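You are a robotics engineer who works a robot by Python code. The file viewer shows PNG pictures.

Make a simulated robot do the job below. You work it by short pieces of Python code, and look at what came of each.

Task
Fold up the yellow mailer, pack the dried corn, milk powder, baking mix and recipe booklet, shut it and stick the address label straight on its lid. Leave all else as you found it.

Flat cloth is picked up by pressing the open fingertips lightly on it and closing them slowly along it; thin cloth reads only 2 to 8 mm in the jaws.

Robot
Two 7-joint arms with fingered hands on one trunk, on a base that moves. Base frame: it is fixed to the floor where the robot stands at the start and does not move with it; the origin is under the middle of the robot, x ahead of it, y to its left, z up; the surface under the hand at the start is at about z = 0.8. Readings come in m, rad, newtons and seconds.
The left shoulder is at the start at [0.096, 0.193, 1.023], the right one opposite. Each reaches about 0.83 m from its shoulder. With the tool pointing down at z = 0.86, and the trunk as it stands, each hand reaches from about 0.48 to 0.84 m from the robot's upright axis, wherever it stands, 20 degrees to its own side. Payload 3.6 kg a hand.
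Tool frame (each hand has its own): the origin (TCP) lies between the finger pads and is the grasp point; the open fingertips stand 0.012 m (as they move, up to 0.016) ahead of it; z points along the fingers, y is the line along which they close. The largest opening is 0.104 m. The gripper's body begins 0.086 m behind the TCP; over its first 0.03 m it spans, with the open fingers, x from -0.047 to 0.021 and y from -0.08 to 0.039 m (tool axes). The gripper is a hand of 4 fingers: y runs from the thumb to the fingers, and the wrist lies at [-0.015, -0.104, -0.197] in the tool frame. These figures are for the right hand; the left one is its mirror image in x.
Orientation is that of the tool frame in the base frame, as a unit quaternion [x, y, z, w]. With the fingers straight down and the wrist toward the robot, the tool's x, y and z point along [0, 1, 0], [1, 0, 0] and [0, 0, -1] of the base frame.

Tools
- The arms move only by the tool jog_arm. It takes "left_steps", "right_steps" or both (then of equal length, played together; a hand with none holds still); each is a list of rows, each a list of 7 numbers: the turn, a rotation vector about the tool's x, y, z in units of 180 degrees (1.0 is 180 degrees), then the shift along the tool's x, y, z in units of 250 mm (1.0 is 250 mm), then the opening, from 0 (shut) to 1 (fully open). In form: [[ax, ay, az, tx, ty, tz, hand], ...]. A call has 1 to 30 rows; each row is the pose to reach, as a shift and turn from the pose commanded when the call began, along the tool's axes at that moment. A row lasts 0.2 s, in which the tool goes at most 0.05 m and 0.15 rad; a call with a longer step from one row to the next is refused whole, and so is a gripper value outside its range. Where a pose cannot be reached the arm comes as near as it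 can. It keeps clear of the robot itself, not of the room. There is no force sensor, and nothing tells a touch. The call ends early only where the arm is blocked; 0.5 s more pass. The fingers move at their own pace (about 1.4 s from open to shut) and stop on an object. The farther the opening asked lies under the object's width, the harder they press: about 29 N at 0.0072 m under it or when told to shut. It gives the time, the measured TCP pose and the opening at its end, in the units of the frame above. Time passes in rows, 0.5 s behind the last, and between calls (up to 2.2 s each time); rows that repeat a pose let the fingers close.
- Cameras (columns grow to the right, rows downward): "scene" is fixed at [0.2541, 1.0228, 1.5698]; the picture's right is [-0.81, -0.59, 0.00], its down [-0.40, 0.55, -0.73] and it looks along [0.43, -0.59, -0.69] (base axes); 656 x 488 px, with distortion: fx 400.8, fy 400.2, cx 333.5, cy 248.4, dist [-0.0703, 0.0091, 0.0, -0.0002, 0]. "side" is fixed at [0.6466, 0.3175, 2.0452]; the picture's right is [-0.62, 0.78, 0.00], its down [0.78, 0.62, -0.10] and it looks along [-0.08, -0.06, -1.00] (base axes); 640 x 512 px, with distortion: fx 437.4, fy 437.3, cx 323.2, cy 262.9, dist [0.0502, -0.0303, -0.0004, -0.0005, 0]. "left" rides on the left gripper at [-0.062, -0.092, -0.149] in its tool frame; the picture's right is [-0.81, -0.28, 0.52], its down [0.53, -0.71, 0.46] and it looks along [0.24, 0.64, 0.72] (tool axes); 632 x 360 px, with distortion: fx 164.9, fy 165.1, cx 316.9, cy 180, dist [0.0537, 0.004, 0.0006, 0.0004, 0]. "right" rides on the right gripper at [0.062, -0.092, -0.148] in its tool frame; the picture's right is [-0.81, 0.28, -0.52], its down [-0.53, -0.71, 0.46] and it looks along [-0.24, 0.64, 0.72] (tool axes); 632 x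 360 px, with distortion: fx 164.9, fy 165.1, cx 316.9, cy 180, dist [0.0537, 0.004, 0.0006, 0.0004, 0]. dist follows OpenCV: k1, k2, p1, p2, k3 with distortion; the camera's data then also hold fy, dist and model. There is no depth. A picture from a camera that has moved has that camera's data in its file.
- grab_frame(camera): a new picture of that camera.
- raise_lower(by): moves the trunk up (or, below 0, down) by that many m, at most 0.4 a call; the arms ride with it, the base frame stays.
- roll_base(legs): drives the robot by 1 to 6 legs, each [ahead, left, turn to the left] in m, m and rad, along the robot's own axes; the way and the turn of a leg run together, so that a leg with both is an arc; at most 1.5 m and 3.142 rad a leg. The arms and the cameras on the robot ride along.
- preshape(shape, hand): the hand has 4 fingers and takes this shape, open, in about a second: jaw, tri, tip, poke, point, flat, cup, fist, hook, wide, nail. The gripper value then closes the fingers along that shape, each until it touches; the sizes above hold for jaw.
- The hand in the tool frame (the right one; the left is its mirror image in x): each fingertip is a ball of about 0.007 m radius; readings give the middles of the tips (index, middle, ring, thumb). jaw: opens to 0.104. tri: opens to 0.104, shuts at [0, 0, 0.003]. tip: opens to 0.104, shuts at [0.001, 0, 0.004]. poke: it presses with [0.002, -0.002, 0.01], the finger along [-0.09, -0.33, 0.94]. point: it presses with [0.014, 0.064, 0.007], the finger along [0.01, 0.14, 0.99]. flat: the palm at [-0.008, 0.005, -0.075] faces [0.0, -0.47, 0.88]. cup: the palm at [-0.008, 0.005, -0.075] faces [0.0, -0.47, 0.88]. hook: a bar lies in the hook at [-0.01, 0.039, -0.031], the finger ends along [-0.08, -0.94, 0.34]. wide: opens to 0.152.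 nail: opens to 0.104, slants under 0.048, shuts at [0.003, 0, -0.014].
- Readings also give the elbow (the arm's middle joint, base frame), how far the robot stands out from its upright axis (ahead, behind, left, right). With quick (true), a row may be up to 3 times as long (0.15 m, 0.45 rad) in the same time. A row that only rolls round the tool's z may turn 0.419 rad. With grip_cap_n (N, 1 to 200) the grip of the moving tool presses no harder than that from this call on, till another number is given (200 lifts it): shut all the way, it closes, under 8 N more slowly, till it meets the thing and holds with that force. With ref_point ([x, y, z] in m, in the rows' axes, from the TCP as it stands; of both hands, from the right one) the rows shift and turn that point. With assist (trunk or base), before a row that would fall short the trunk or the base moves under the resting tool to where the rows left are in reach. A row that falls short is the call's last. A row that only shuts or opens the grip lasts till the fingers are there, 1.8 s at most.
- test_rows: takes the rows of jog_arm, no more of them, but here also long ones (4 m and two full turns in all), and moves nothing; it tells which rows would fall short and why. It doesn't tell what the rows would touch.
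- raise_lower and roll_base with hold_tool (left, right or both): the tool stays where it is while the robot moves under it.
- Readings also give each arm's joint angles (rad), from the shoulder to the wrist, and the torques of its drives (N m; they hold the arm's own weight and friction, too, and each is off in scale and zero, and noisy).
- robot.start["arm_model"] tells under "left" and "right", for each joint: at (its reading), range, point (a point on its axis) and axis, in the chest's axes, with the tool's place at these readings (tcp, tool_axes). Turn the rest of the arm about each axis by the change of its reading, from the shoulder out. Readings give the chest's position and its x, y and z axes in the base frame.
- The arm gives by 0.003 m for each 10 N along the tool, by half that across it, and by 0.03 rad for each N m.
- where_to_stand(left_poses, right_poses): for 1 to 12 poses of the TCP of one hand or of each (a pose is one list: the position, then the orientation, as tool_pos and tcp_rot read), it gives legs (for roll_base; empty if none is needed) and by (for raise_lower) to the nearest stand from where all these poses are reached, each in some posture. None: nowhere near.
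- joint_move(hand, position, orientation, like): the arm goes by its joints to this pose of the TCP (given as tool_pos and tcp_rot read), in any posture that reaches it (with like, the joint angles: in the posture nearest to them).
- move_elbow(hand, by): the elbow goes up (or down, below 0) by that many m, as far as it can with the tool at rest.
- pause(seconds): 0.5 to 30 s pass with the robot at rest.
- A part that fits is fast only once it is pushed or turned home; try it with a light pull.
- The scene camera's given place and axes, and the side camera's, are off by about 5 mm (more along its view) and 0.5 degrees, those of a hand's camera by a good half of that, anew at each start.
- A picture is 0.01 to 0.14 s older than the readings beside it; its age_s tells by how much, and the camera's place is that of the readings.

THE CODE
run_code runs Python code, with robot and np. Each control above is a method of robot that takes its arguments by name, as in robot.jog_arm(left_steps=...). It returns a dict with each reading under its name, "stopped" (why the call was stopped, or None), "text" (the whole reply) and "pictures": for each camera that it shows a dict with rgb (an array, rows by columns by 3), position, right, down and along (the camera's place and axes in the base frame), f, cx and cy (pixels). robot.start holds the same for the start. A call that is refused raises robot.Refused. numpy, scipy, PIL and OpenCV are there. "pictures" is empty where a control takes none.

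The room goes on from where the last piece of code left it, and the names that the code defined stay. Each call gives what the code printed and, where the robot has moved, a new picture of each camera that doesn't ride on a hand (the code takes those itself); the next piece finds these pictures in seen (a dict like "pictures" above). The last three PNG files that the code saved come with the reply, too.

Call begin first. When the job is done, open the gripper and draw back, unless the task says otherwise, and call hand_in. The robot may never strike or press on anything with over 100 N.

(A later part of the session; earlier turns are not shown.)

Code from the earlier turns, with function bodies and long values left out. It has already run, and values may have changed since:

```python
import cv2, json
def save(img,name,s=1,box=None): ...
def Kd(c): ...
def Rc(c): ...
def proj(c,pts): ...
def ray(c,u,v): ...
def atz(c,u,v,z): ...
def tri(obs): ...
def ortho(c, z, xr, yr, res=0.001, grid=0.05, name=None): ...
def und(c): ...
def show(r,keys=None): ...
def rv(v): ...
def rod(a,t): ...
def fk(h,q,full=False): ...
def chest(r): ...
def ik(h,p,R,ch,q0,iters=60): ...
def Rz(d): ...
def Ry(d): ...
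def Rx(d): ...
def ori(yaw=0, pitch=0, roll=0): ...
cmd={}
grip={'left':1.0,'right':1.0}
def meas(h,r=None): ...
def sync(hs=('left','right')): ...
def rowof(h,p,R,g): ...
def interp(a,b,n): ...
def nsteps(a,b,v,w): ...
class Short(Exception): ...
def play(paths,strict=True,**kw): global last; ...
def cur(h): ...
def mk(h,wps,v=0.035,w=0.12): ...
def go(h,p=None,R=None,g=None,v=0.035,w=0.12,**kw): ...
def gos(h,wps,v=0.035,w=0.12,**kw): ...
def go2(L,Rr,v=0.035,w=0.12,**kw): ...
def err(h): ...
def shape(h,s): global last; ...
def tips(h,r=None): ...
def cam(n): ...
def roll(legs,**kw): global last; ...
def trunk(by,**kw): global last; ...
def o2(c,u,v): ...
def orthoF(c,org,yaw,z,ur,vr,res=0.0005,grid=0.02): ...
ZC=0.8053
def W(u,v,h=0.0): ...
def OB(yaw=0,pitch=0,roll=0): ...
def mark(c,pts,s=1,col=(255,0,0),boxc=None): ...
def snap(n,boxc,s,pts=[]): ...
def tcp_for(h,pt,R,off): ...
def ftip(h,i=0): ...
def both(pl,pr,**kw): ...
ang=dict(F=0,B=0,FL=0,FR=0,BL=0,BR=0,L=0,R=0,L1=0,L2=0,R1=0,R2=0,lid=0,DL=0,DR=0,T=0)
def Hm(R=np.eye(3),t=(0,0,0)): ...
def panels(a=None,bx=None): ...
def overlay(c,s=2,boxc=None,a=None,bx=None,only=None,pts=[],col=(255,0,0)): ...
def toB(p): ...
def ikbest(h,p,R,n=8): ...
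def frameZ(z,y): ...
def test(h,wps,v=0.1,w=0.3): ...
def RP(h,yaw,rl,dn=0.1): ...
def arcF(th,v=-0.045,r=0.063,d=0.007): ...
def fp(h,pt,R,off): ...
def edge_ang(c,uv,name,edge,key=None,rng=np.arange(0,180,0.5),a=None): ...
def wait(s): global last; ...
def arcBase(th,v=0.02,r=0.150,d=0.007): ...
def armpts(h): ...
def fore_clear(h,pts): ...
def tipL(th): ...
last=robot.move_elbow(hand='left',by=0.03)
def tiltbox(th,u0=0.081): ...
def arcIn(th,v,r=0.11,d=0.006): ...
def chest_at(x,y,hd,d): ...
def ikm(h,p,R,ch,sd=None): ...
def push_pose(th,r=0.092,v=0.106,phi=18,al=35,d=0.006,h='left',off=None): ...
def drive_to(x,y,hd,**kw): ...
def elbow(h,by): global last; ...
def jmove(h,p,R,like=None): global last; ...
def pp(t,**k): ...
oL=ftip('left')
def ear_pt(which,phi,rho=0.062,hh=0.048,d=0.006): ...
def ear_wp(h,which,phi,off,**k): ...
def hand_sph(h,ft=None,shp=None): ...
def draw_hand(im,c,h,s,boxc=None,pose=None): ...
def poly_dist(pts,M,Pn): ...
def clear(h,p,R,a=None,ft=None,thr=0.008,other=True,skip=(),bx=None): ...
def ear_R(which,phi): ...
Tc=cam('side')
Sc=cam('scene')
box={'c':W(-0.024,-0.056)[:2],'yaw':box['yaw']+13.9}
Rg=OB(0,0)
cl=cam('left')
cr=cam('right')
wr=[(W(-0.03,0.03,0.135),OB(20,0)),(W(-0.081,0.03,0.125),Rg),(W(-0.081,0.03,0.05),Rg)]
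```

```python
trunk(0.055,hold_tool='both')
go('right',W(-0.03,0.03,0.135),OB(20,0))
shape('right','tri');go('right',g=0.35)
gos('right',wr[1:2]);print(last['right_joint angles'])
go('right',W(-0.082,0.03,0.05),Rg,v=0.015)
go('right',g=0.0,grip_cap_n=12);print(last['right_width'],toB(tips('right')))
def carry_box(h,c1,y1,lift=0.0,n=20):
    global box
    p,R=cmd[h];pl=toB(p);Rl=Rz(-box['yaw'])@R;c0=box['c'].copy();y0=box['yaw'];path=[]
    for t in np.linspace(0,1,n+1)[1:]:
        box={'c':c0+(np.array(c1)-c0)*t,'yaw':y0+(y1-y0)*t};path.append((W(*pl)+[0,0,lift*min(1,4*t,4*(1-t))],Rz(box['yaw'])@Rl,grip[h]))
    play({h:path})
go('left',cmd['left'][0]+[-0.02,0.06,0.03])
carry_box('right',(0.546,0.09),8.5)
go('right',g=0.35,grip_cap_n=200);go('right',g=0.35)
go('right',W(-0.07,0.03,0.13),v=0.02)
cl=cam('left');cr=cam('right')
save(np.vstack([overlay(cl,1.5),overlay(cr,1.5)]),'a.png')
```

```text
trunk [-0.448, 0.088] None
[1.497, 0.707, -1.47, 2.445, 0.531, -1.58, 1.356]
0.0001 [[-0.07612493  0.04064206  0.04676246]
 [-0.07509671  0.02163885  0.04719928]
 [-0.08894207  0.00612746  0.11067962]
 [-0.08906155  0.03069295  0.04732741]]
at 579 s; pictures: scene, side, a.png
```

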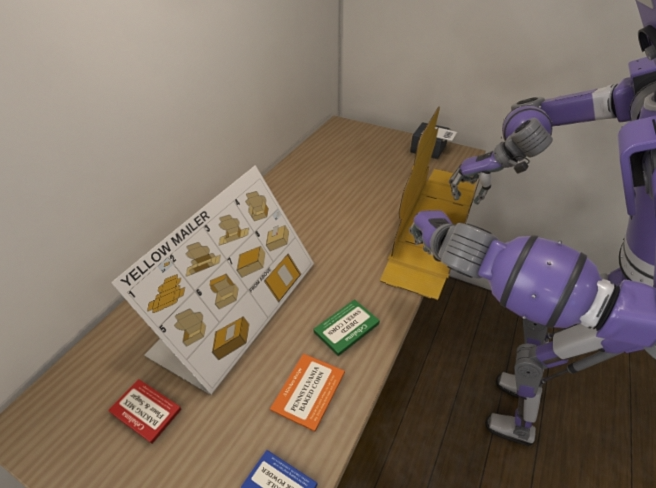

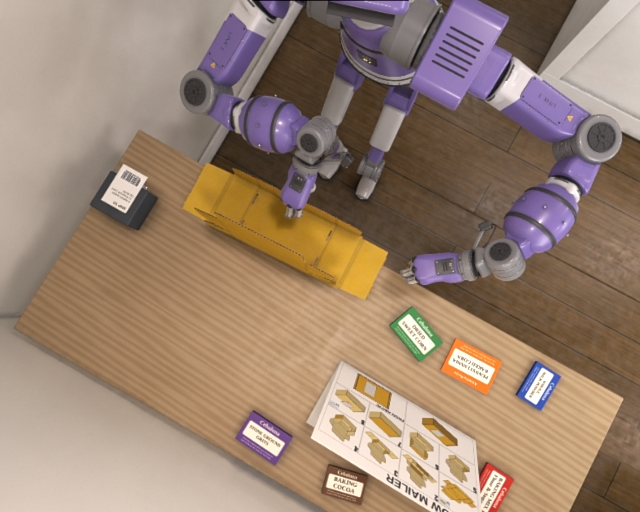

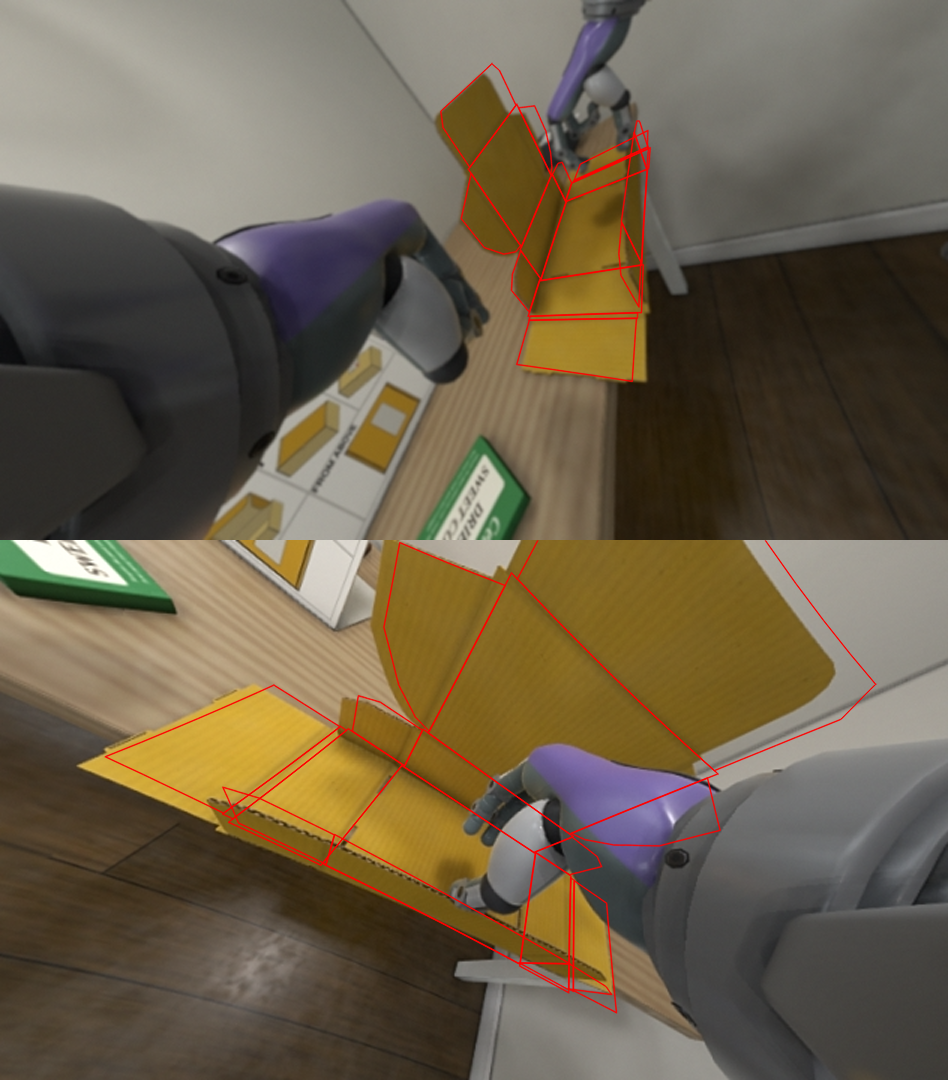

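```python
from scipy.spatial import cKDTree
def ycont(c,up=2):
    im=cv2.GaussianBlur(cv2.resize(c['rgb'],None,fx=up,fy=up,interpolation=cv2.INTER_CUBIC),(0,0),1.0).astype(np.float32)+1
    r,g,b=im[...,0],im[...,1],im[...,2]
    m=((b/r<0.42)&(g/r>0.58)&(g/r<0.92)&(r>35)).astype(np.uint8)
    m=cv2.morphologyEx(m,cv2.MORPH_OPEN,np.ones((3,3),np.uint8))
    cs,_=cv2.findContours(m,cv2.RETR_LIST,cv2.CHAIN_APPROX_NONE)
    cs=[x[:,0] for x in cs if len(x)>60]
    if not cs: return np.zeros((0,2))
    p=np.vstack(cs).astype(float);H_,W_=m.shape
    p=p[(p[:,0]>3)&(p[:,1]>3)&(p[:,0]<W_-4)&(p[:,1]<H_-4)]
    return ((p+0.5)/up-0.5)[::3]
def model_segs(a,bx,only=None):
    A=[];B_=[]
    for n,(M,Pn) in panels(a,bx).items():
        if only and n not in only: continue
        for i in range(len(Pn)):
            p,q=Pn[i],Pn[(i+1)%len(Pn)];k=max(1,int(np.linalg.norm(q-p)/0.03));s=np.linspace(p,q,k+1);A.append(s[:-1]);B_.append(s[1:])
    return np.vstack(A),np.vstack(B_)
def fit(cams,keys=(),pose=True,apply=True,scales=(8,4,2,1.2),a0=None):
    global box
    pts=[ycont(c) for c in cams];keys=list(keys);a0={**ang,**(a0 or {})};b0=dict(box)
    def unpack(x):
        bx={'c':b0['c']+(x[:2]*0.001 if pose else 0),'yaw':b0['yaw']+(x[2]*0.3 if pose else 0)};a=dict(a0)
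        for i,k in enumerate(keys):a[k]=a0[k]+x[3+i]
        return a,bx
    def segs2(x,c,AB):
        A=proj(c,AB[0]);B_=proj(c,AB[1]);return A,B_
    x=np.zeros(3+len(keys));nseg=None
    for sc in scales:
      for rep in range(3):
        AB=model_segs(*unpack(x));asg=[]
        for c,p in zip(cams,pts):
            A,B_=segs2(x,c,AB);ok=(np.abs(A).max(1)<900)&(np.abs(B_).max(1)<900);e=B_-A
            t=np.clip(((p[:,None]-A[None])*e[None]).sum(2)/((e*e).sum(1)+1e-9),0,1)
            D=np.linalg.norm(p[:,None]-A[None]-t[...,None]*e[None],axis=2);D[:,~ok]=1e6
            j=D.argmin(1);d=D.min(1);k=d<2.5*sc;asg.append((p[k],j[k],1/(1+(d[k]/sc)**2)))
        def res(xx):
            AB=model_segs(*unpack(xx));o=[]
            for c,(p,j,w) in zip(cams,asg):
                A,B_=segs2(xx,c,AB);e=(B_-A)[j];e/=np.linalg.norm(e,axis=1)[:,None]+1e-9;d=p-A[j]
                o.append((d[:,0]*e[:,1]-d[:,1]*e[:,0])*np.sqrt(w))
            return np.r_[np.concatenate(o),0.15*xx]
        r0=res(x);J=np.array([(res(x+0.01*np.eye(len(x))[i])-r0)/0.01 for i in range(len(x))]).T
        x=x-np.linalg.lstsq(J,r0,rcond=None)[0]
    a,bx=unpack(x)
    print('fit c',np.round(bx['c'],4),'yaw %.2f'%bx['yaw'],'d(u,v)mm',np.round(((bx['c']-b0['c'])@Rz(b0['yaw'])[:2,:2])*1000,1),{k:round(float(a[k]),1) for k in keys},'n',[len(s[0]) for s in asg],'rms %.2f'%np.sqrt(np.mean(r0**2)))
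    if apply:
        box=bx
        for k in keys: ang[k]=float(a[k])
    return a,bx
# keep the segment count fixed for any angles
_k={}
def model_segs(a,bx,only=None):
    A=[];B_=[]
    for n,(M,Pn) in panels(a,bx).items():
        for i in range(len(Pn)):
            p,q=Pn[i],Pn[(i+1)%len(Pn)];k=_k.setdefault((n,i),max(1,int(np.linalg.norm(q-p)/0.03)));s=np.linspace(p,q,k+1);A.append(s[:-1]);B_.append(s[1:])
    return np.vstack(A),np.vstack(B_)
Tc=cam('side');Sc=cam('scene')
box['yaw']=12
fit([cl,cr],['F','B'])
fit([Tc],['F','B'],apply=False);fit([Sc],['F','B'],apply=False);fit([cl],['F','B'],apply=False);fit([cr],['F','B'],apply=False)
save(np.vstack([overlay(cl,1.5),overlay(cr,1.5)]),'a.png')
```

```text
fit c [0.5459 0.0947] yaw 11.95 d(u,v)mm [0.9 4.7] {'F': 86.3, 'B': 91.7} n [396, 590] rms 0.74
fit c [0.5483 0.0958] yaw 11.92 d(u,v)mm [2.6 0.6] {'F': 86.2, 'B': 91.9} n [294] rms 0.59
fit c [0.5434 0.0981] yaw 11.17 d(u,v)mm [-1.7  3.8] {'F': 122.2, 'B': 91.7} n [314] rms 0.74
fit c [0.5509 0.0937] yaw 13.11 d(u,v)mm [ 4.6 -2. ] {'F': 78.5, 'B': 92.9} n [395] rms 0.60
fit c [0.5437 0.0953] yaw 11.37 d(u,v)mm [-2.1  1. ] {'F': 87.8, 'B': 91.1} n [589] rms 0.67
at 579 s; pictures: a.png
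```

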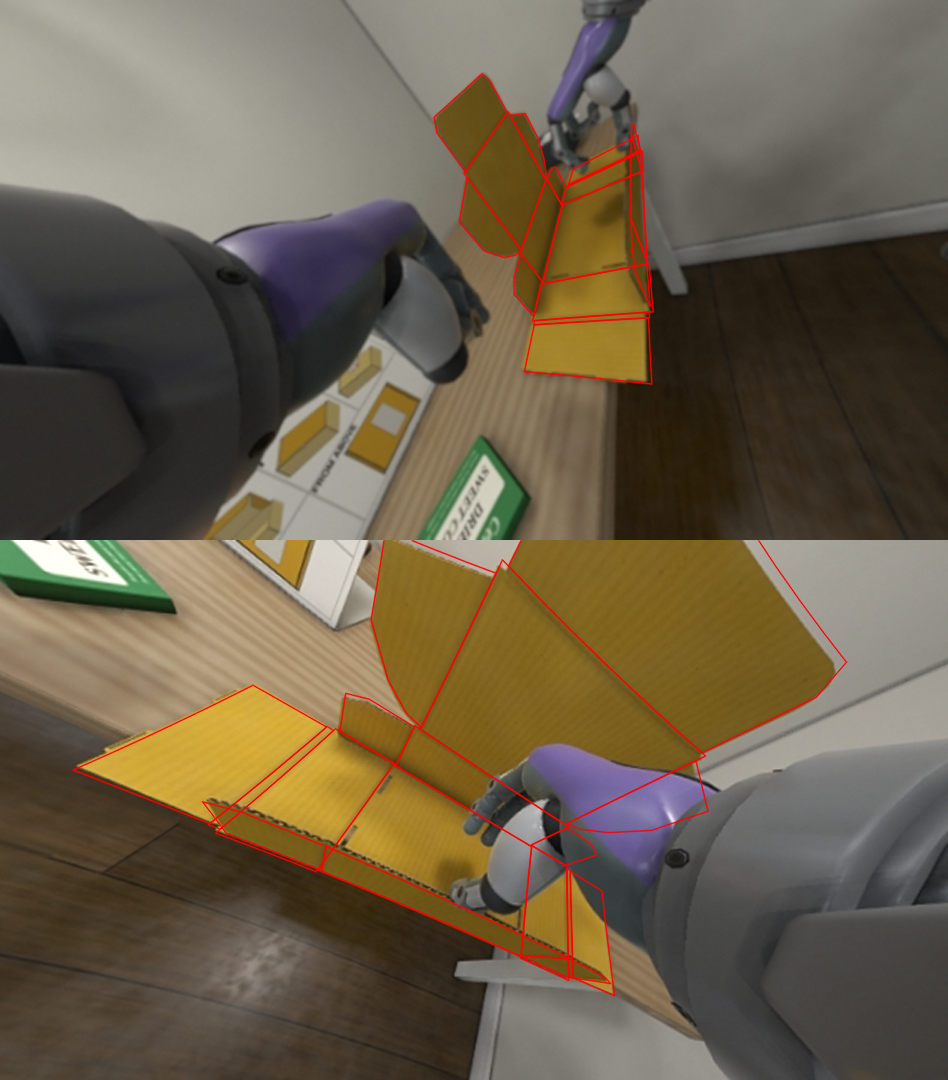

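```python
box={'c':np.array([0.5455,0.095]),'yaw':11.8};ang['F']=87.5;ang['B']=91.5
def jac(h):
    cp,cR=chest(last);p,R,pts,axs=fk(h,last[h+'_joint angles'],True);return np.vstack([cR@np.cross(axs,p-pts).T,cR@axs.T])
def force(h,t0):
    dt=np.array(last[h+'_joint torques'])-np.array(t0);J=jac(h)[:3]
    return np.round(Rz(-box['yaw'])@np.linalg.lstsq(J.T,dt,rcond=None)[0],1)
def hold(h,u0,v0,yaw,pen=0.007,pitch=0,g=1.0,roll_=0,hi=0.125):
    Rh=OB(yaw,pitch,roll_)
    if last[h+'_shape']!='jaw': shape(h,'jaw')
    go(h,W(u0,v0,hi),Rh,g);go(h,g=g)
    print('clear',clear(h,W(u0,v0,0.012),Rh,skip=('base',)))
    go(h,W(u0,v0,0.02),v=0.025);t0=last[h+'_joint torques']
    go(h,W(u0,v0,0.0095-pen),v=0.004);print('hold',err(h),np.round(toB(tips(h))[:,2],4),'F',force(h,t0));return t0
go('right',W(-0.03,0.0,0.13),OB(50))
t0R=hold('right',0.0,-0.005,80)
wl=[fp('left',W(0.06,0.28,0.13),ear_R('BL',0),oL),fp('left',W(0.10,0.24,0.07),ear_R('BL',0),oL),fp('left',W(0.10,0.225,0.048),ear_R('BL',0),oL)]
test('left',wl+[ear_wp('left','BL',t,oL) for t in range(-10,121,10)])
```

```text
clear ['table-tip1 4']
hold (array([ 1. , -0.1,  5.2]), array([ 0.9, -0.3, -0.2])) [0.0055 0.0055 0.0084 0.0044] F [ -0.3   1.5 -11.9]
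19 left hand would fall short: row 3, 4, 5, 6, 7, 8 (row 3: the arm is stretched; short by 0.006 m and 0.035 rad; another posture of the arm reaches the last pose; with assist the robot looks for a place from which the rows are in reach)
left fingertips at the last pose, as now bent (base frame): [[0.546, 0.2, 0.851], [0.532, 0.233, 0.888], [0.541, 0.245, 0.898], [0.522, 0.224, 0.879]]
at 586 s; pictures: scene, side
```

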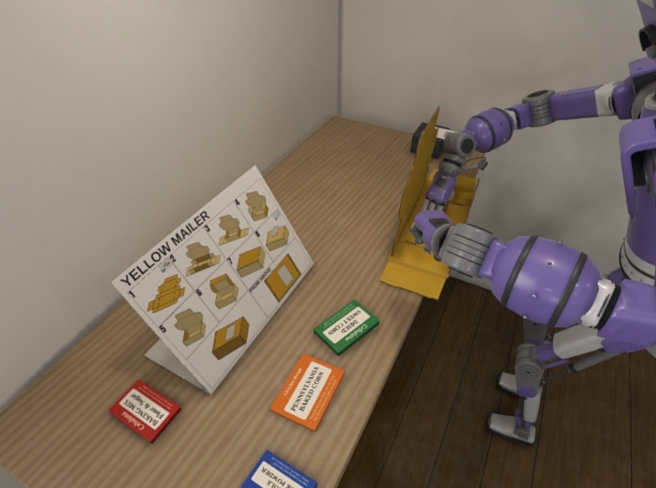

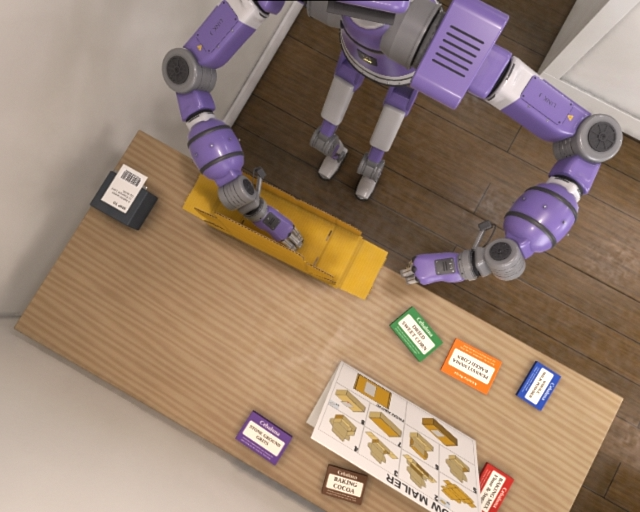

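```python
go('right',W(0.0,-0.005,0.025),v=0.008)
roll([[0.07,0.01,0]],hold_tool='both')
go('right',W(0.0,-0.005,0.018),OB(80));t0R=last['right_joint torques']
go('right',W(0.0,-0.005,0.000),v=0.004);print('hold',err('right'),np.round(toB(tips('right'))[:,2],4),'F',force('right',t0R))
r=test('left',wl+[ear_wp('left','BL',t,oL) for t in range(-10,121,10)])
if 'fall short' not in r['text']:
    gos('left',wl+[ear_wp('left','BL',-10,oL)],v=0.025);t0L=last['left_joint torques']
    gos('left',[ear_wp('left','BL',t,oL) for t in range(-8,41,3)],v=0.012,w=0.08)
    print(err('left'),force('left',t0L),force('right',t0R))
    cl=cam('left');cr=cam('right')
    save(np.vstack([overlay(cl,1.5,a={'BL':40},only=['BL','B','base','L2']),overlay(cr,1.5,a={'BL':40},only=['BL','B','base','L2'])]),'a.png')
```

```text
base [0.139, 0.0398, 0.152] None
hold (array([-0.1,  0.6,  7.5]), array([ 1.5, -0.5, -0.2])) [0.0058 0.0066 0.0089 0.005 ] F [ -1.1   1.3 -15.8]
19 every row is in reach
left fingertips at the last pose, as now bent (base frame): [[0.547, 0.201, 0.85], [0.534, 0.234, 0.887], [0.543, 0.247, 0.897], [0.523, 0.225, 0.878]]
(array([3. , 4.7, 1.6]), array([-0. , -0.2,  0.3])) [-15.9  -1.1  -2.2] [  5.1   3.1 -25. ]
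at 600 s; pictures: scene, side, a.png
```

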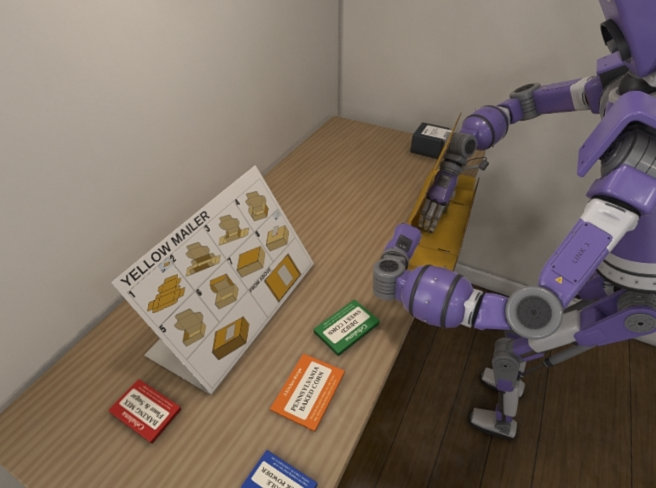

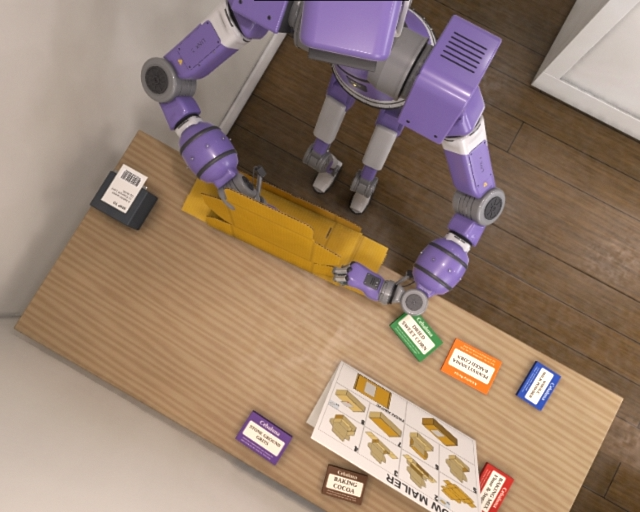

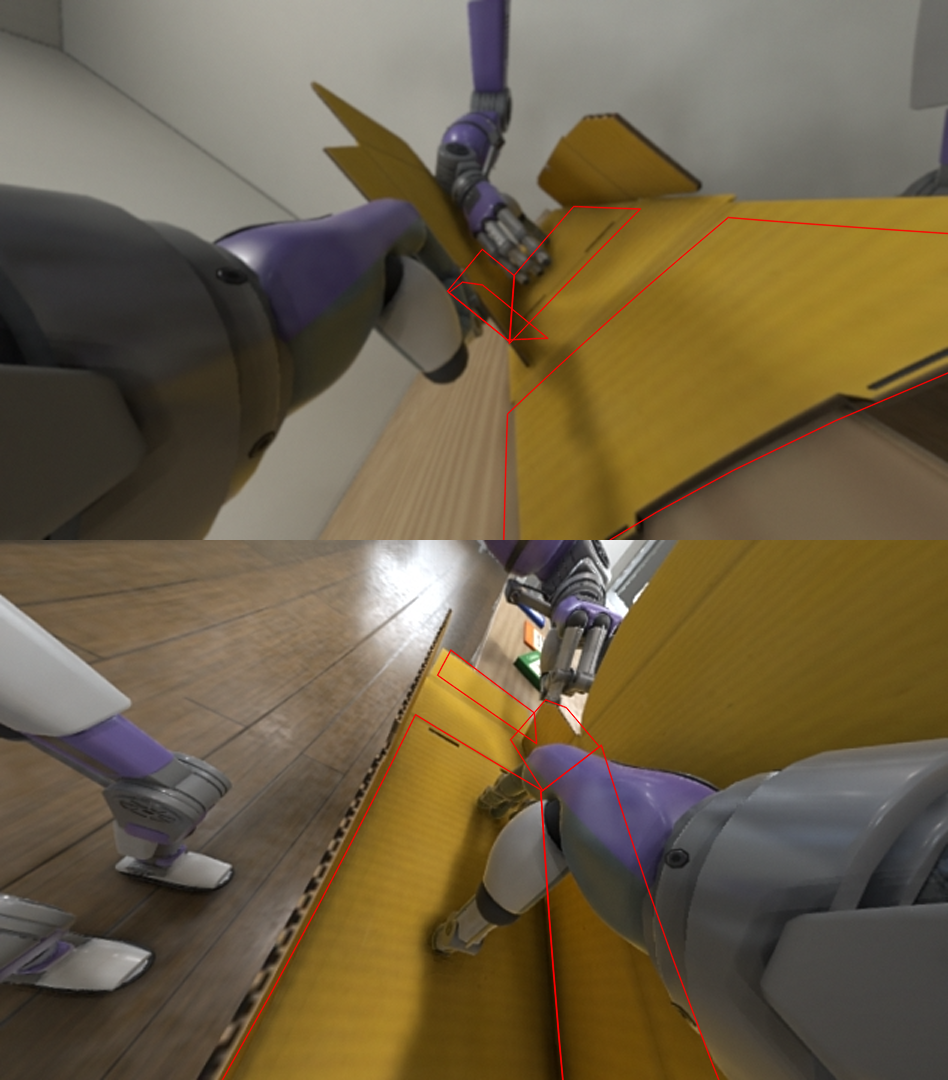

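```python
gos('left',[ear_wp('left','BL',t,oL) for t in range(35,-16,-5)],v=0.012,w=0.08)
go('left',*fp('left',W(0.11,0.24,0.06),ear_R('BL',0),oL),v=0.015)
cl=cam('left');cr=cam('right');Tc=cam('side')
fit([cl,cr,Tc],['B','BL'])
save(np.vstack([overlay(cl,1.5,only=['BL','B','base','L2','lid']),overlay(cr,1.5,only=['BL','B','base','L2','lid'])]),'a.png')
save(overlay(cl,8,(290,140,420,260),only=[]),'b.png')
```

```text
fit c [0.5457 0.0907] yaw 13.88 d(u,v)mm [-0.7 -4.2] {'B': 95.1, 'BL': 4.8} n [451, 412, 356] rms 0.66
at 607 s; pictures: scene, side, a.png, b.png
```

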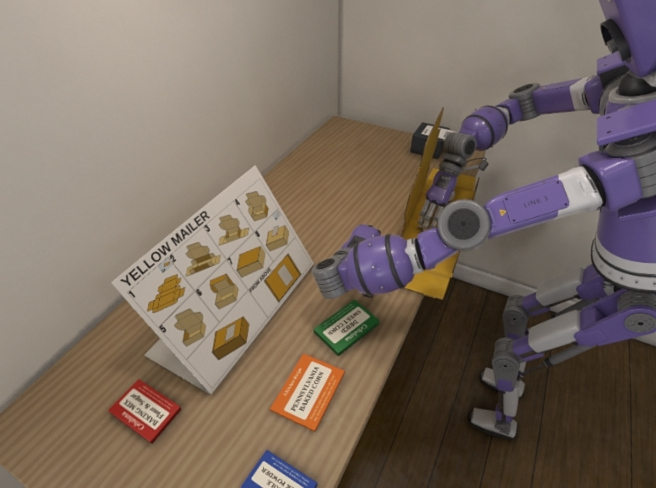

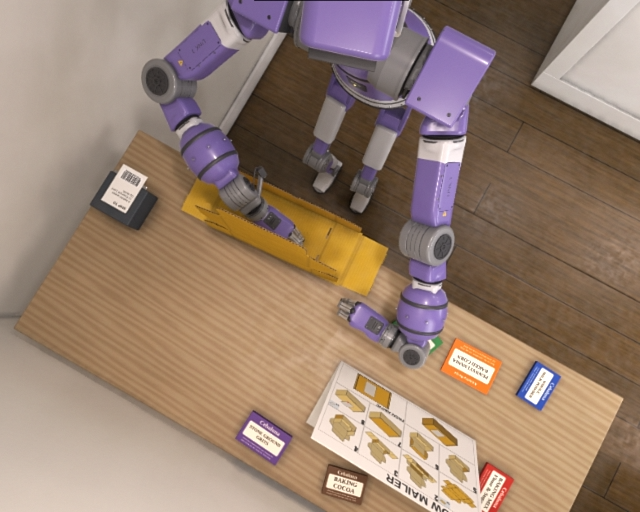

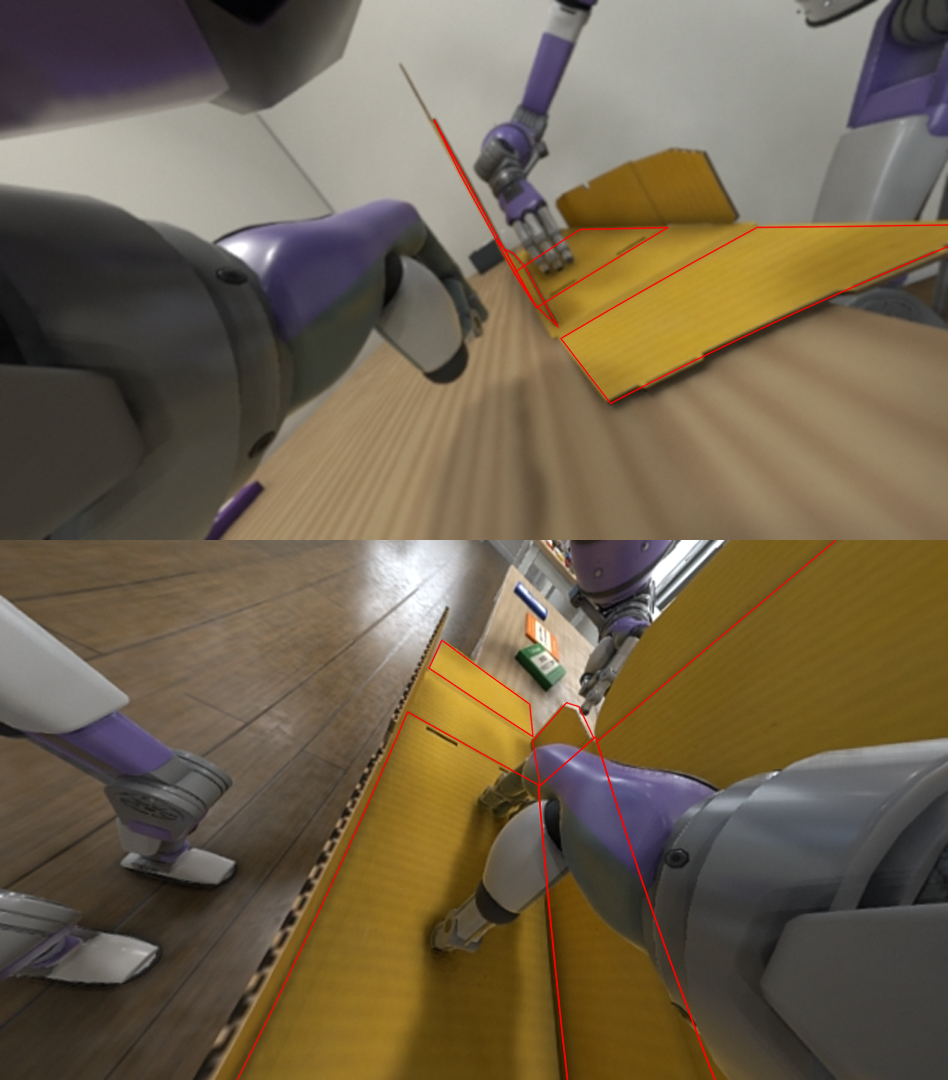

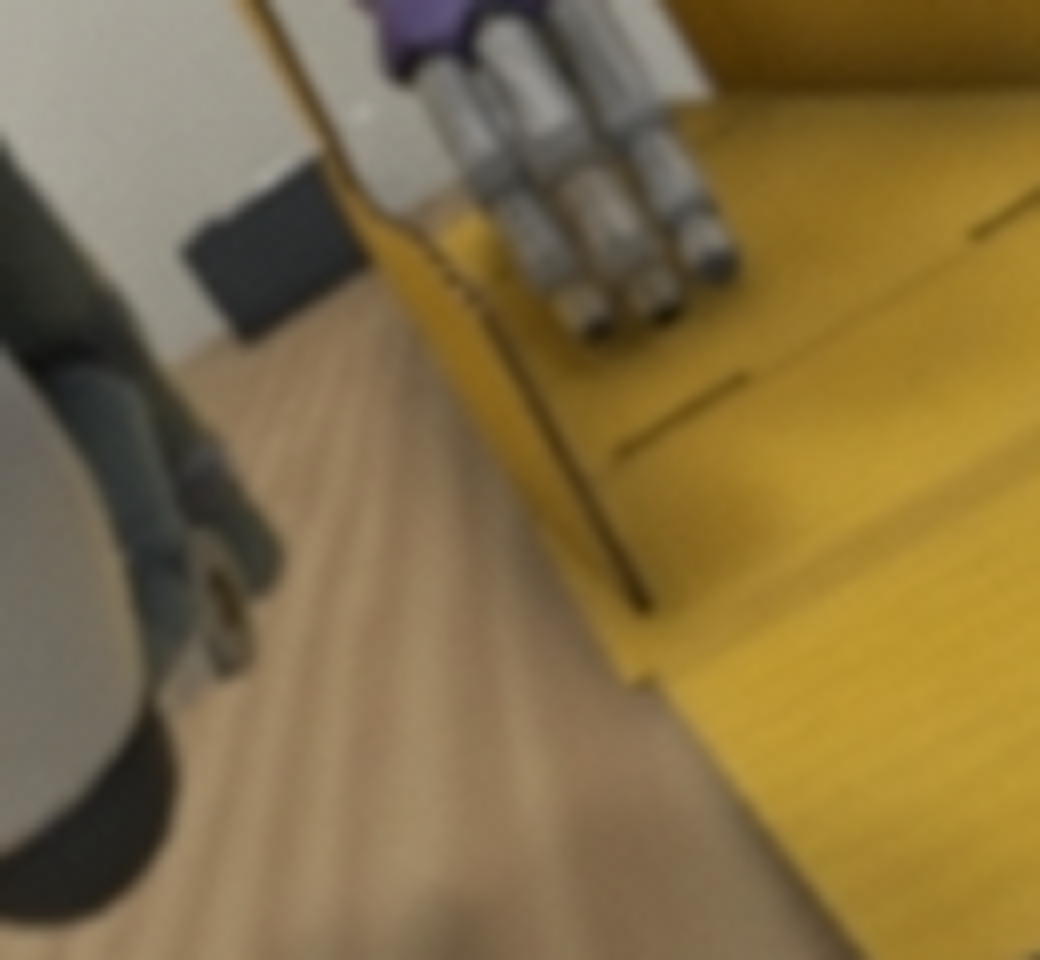

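```python
go('left',cmd['left'][0]+Rz(12)@[0,0.02,0.04],v=0.02)
shape('left','point');go('left',g=1.0);oL=ftip('left');print(oL)
def ear_R(which,phi):
    sv=1 if which[1]=='L' else -1
    if which[0]=='B': return OB(-sv*np.interp(phi,[0,40,120],[100,92,72]),15)
    return OB(-sv*np.interp(phi,[0,40,120],[60,70,95]),15)
def ear_wp(h,which,phi,off,rho=0.065,hh=0.013,d=0.0065): return fp(h,ear_pt(which,phi,rho,hh,d),ear_R(which,phi),off)
for t in range(-10,121,13): print(t,clear('left',*ear_wp('left','BL',t,oL),a={'BL':max(t,0),'B':93},thr=0.006))
wl=[fp('left',W(0.105,0.215,0.05),ear_R('BL',0),oL),fp('left',W(0.102,0.195,0.013),ear_R('BL',0),oL)]
r=test('left',wl+[ear_wp('left','BL',t,oL) for t in range(-10,121,10)])
```

```text
[-0.0141  0.0623 -0.0002]
-10 []
3 ['BL-tip0 1']
16 ['BL-tip0 1']
29 ['BL-tip0 1']
42 ['BL-tip0 1']
55 ['BL-tip0 1']
68 ['BL-tip0 1']
81 ['BL-tip0 1']
94 ['BL-tip0 0']
107 ['BL-tip0 0']
120 ['BL-tip0 0']
17 every row is in reach
left fingertips at the last pose, as now bent (base frame): [[0.545, 0.181, 0.816], [0.522, 0.262, 0.853], [0.532, 0.274, 0.858], [0.522, 0.21, 0.834]]
at 612 s; pictures: scene, side
```

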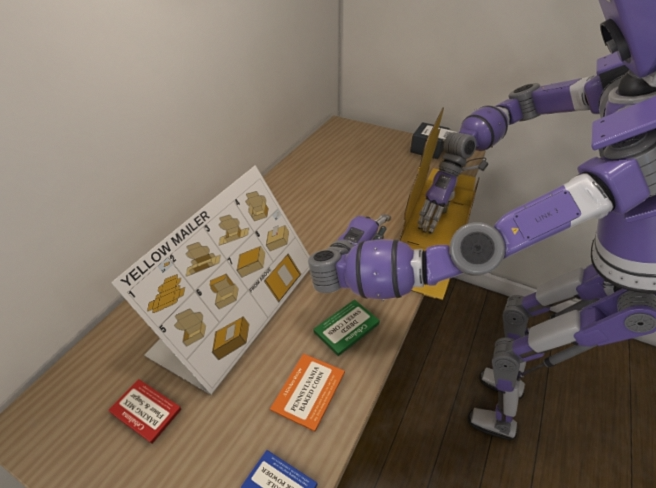

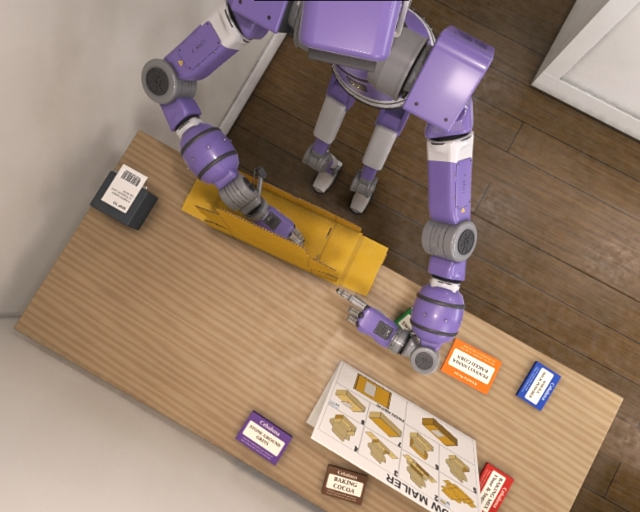

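```python
gos('left',wl+[ear_wp('left','BL',-8,oL)],v=0.015);t0L=last['left_joint torques'];print(toB(tips('left')[0]))
gos('left',[ear_wp('left','BL',t,oL) for t in range(-5,41,3)],v=0.012,w=0.08)
print(err('left'),force('left',t0L),force('right',t0R),toB(tips('left')[0]))
cl=cam('left');cr=cam('right')
save(np.vstack([overlay(cl,1.5,a={'BL':40},only=['BL','B','base','L2']),overlay(cr,1.5,a={'BL':40},only=['BL','B','base','L2'])]),'a.png')
```

```text
[0.09645636 0.17718216 0.01130847]
(array([ 0.5, -6.8, -2.8]), array([0.1, 0. , 0.4])) [-6.4  4.2  0.7] [ -1.5  -1.8 -17.4] [0.04343135 0.16912131 0.01011857]
at 620 s; pictures: scene, side, a.png
```

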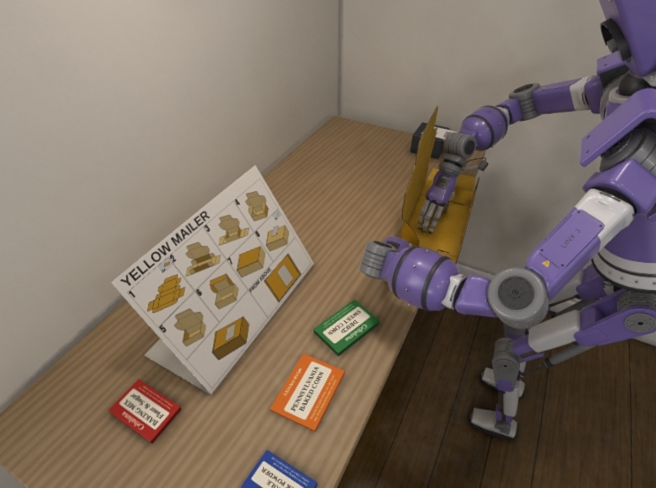

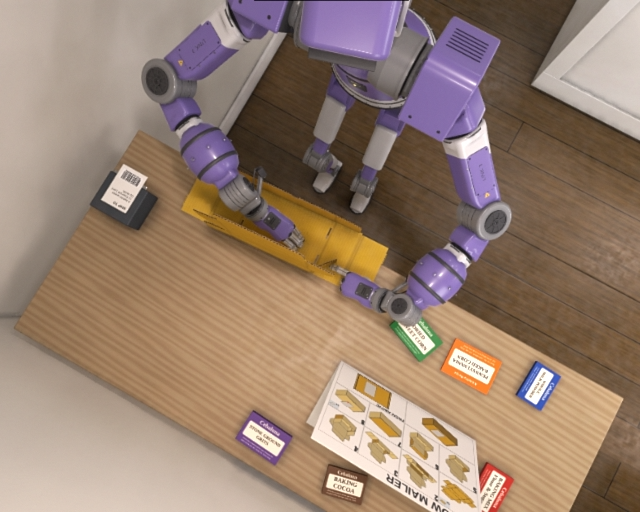

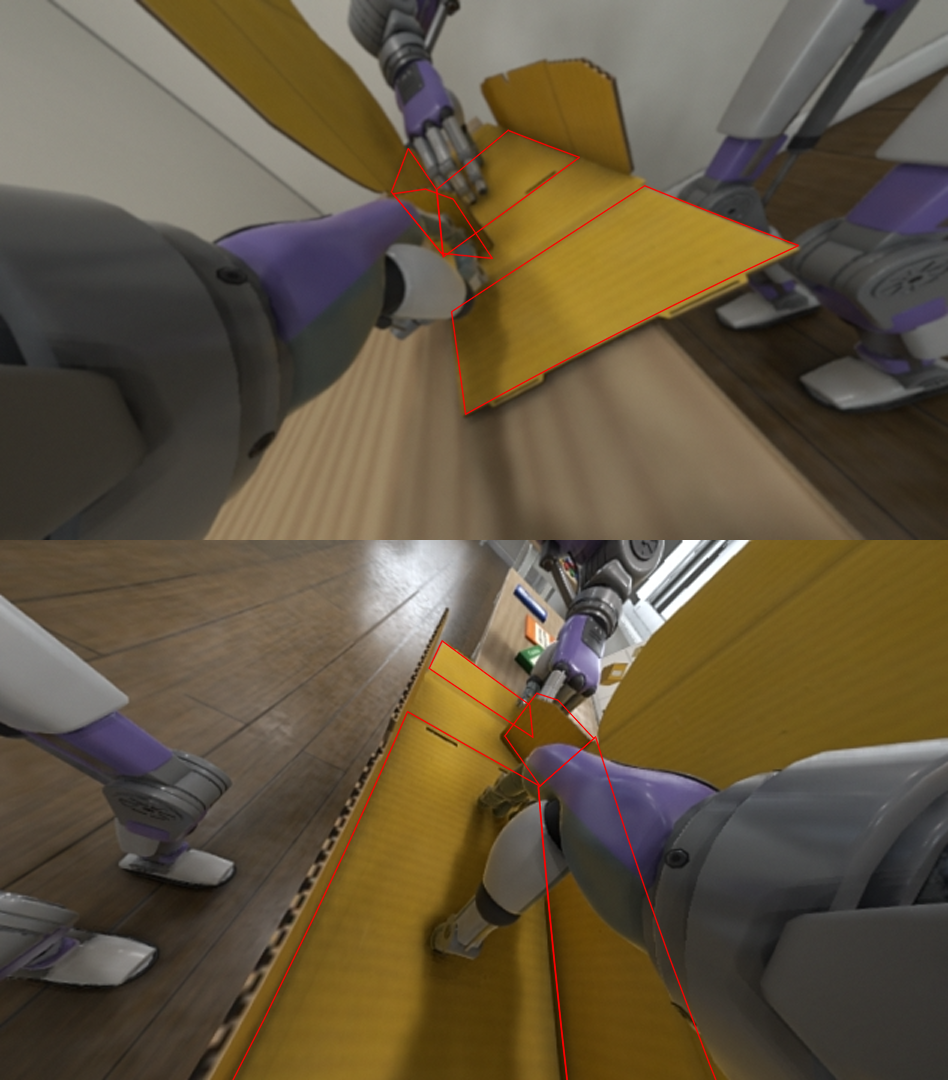

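```python
print(last['left_joint angles'])
gos('left',[ear_wp('left','BL',t,oL) for t in range(43,82,3)],v=0.012,w=0.08)
print(err('left'),force('right',t0R),toB(tips('left')[0]))
gos('left',[ear_wp('left','BL',t,oL) for t in range(84,121,3)],v=0.012,w=0.08)
print(err('left'),force('right',t0R),toB(tips('left')[0]))
c1=cam('left');wait(20)
gos('left',[ear_wp('left','BL',t,oL) for t in range(115,64,-10)],v=0.012,w=0.08)
go('left',cmd['left'][0]+Rz(12)@[-0.01,0.02,0.06],v=0.02)
cl=cam('left');cr=cam('right');Tc=cam('side');ang['BL']=93
fit([cl,cr,Tc],['B','BL'])
save(np.vstack([overlay(c1,1.5,a={'BL':120},only=['BL','B','base']),overlay(cl,1.5,only=['BL','B','base','L2'])]),'a.png')
```

```text
[0.859, 0.838, -0.639, 1.351, 1.869, -1.234, -1.534]
(array([ 1.8, -6.9, -0.8]), array([-0.1, -0.2,  0.3])) [ -1.7  -2.5 -16.2] [0.01880606 0.1327636  0.01214436]
(array([ 1.3, -9. , -2.1]), array([-0.1, -0. ,  0.2])) [ -0.9  -1.1 -17.3] [0.01975713 0.08618599 0.01087908]
fit c [0.5464 0.0922] yaw 13.59 d(u,v)mm [1.1 1.2] {'B': 94.3, 'BL': 123.3} n [414, 424, 355] rms 0.72
at 651 s; pictures: scene, side, a.png
```

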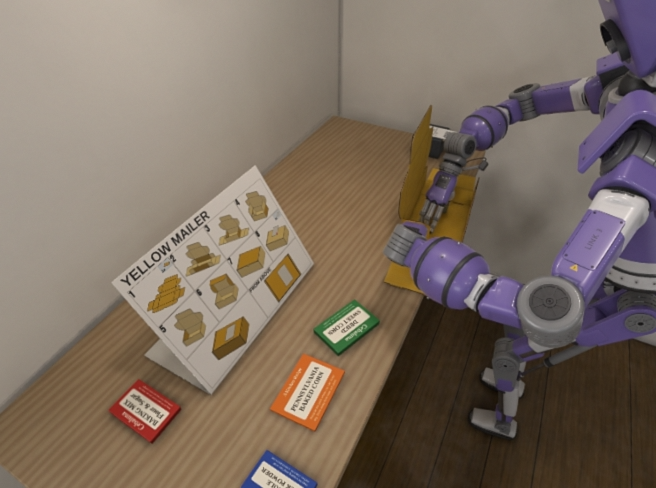

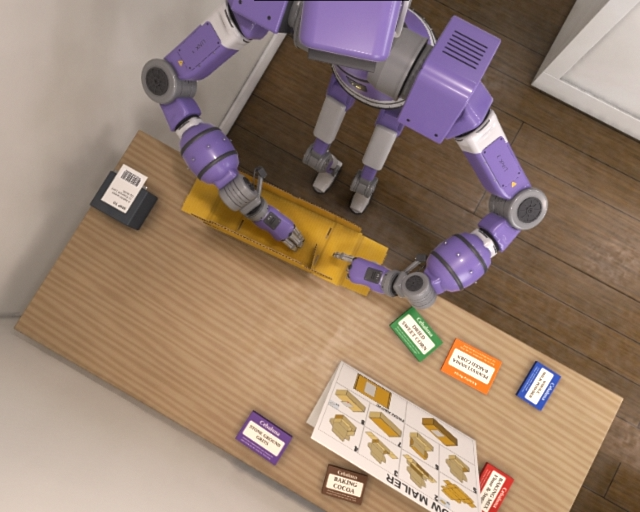

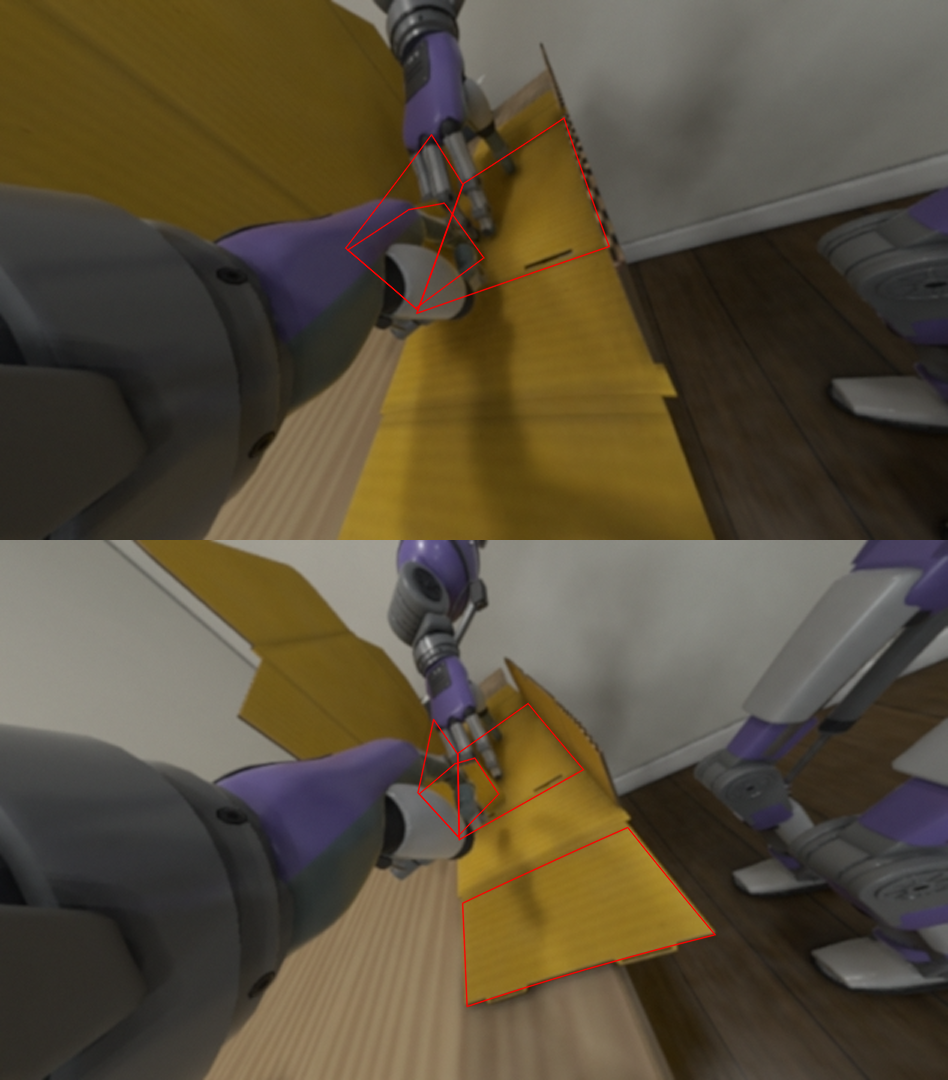

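```python
print(err('left'));sync(['left'])
ang['BL']=100;ang['B']=91
fit([cl,cr,Tc],['B','lid'])
bb=(270,190,400,310)
save(np.hstack([overlay(Tc,6,bb,only=[]),overlay(Tc,6,bb,only=['BL','base','FL'])]),'a.png')
save(overlay(cr,1.5,only=['BL','B','base','L2']),'b.png')
```

```text
(array([ 2.3, -7.2, -1.6]), array([ 0. , -0.1,  0.2]))
fit c [0.5467 0.0914] yaw 13.54 d(u,v)mm [ 0.1 -0.8] {'B': 92.7, 'lid': -5.6} n [572, 454, 316] rms 0.67
at 651 s; pictures: a.png, b.png
```

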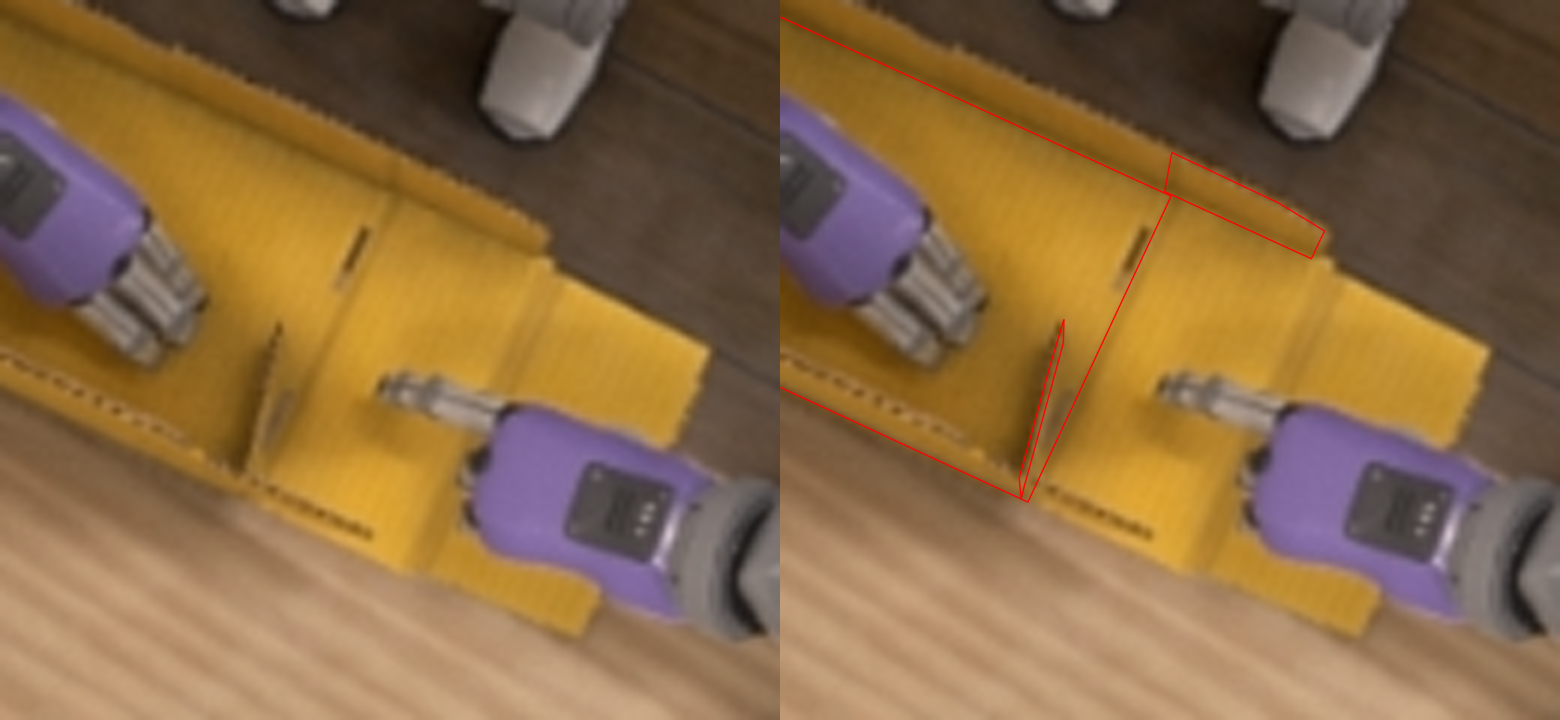

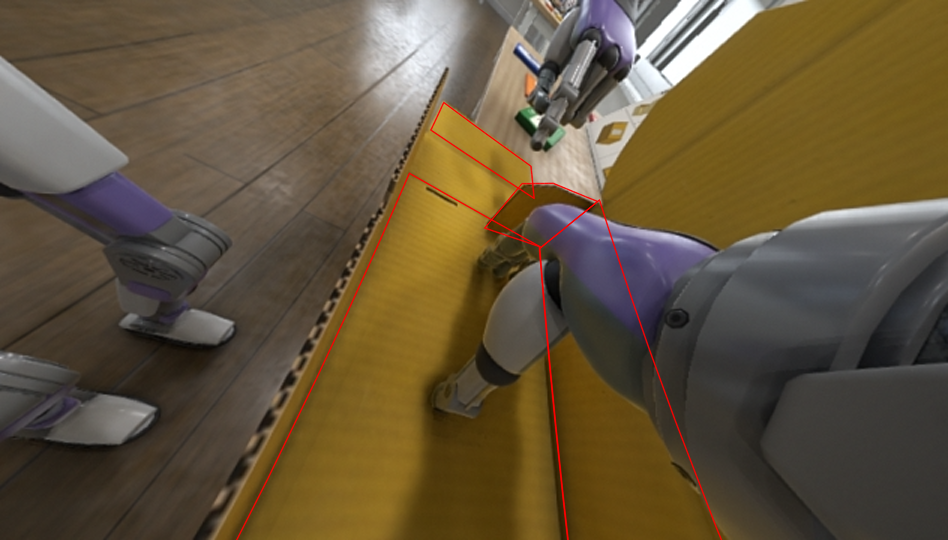

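```python
ang['BL']=101
for t in range(-10,126,15): print(t,clear('left',*ear_wp('left','FL',t,oL),a={'FL':max(t,0)},thr=0.006))
wl=[fp('left',W(0.0,0.23,0.11),ear_R('FL',0),oL),fp('left',W(-0.105,0.22,0.11),ear_R('FL',0),oL),fp('left',W(-0.105,0.195,0.013),ear_R('FL',0),oL)]
r=test('left',wl+[ear_wp('left','FL',t,oL) for t in range(-10,126,15)])
if 'fall short' not in r['text']:
    gos('left',wl+[ear_wp('left','FL',-10,oL)],v=0.02);print(err('left'),toB(tips('left')[0]))
    gos('left',[ear_wp('left','FL',t,oL) for t in range(-5,61,3)],v=0.012,w=0.08)
    print(err('left'),force('right',t0R),toB(tips('left')[0]))
    cl=cam('left');cr=cam('right')
    save(np.vstack([overlay(cl,1.5,a={'FL':58},only=['FL','F','base','L2']),overlay(cr,1.5,a={'FL':58},only=['FL','F','base','L2'])]),'a.png')
```

```text
-10 []
5 ['FL-tip0 -0']
20 ['FL-tip0 -0']
35 ['FL-tip0 0']
50 ['FL-tip0 1']
65 ['FL-tip0 1']
80 ['FL-tip0 1']
95 ['FL-tip0 2']
110 ['FL-tip0 2']
125 ['FL-tip0 2']
16 every row is in reach
left fingertips at the last pose, as now bent (base frame): [[0.501, 0.173, 0.818], [0.512, 0.257, 0.855], [0.527, 0.264, 0.86], [0.491, 0.209, 0.836]]
(array([ 0. ,  0.8, -0.3]), array([-0.2,  0.2, -0.4])) [-0.09839025  0.18690352  0.01208052]
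(array([ 0.3,  0.7, -1.6]), array([-0.1, -0. , -0.3])) [ -2.4  -1.9 -17. ] [-0.02837995  0.16379843  0.01089226]
at 662 s; pictures: scene, side, a.png
```

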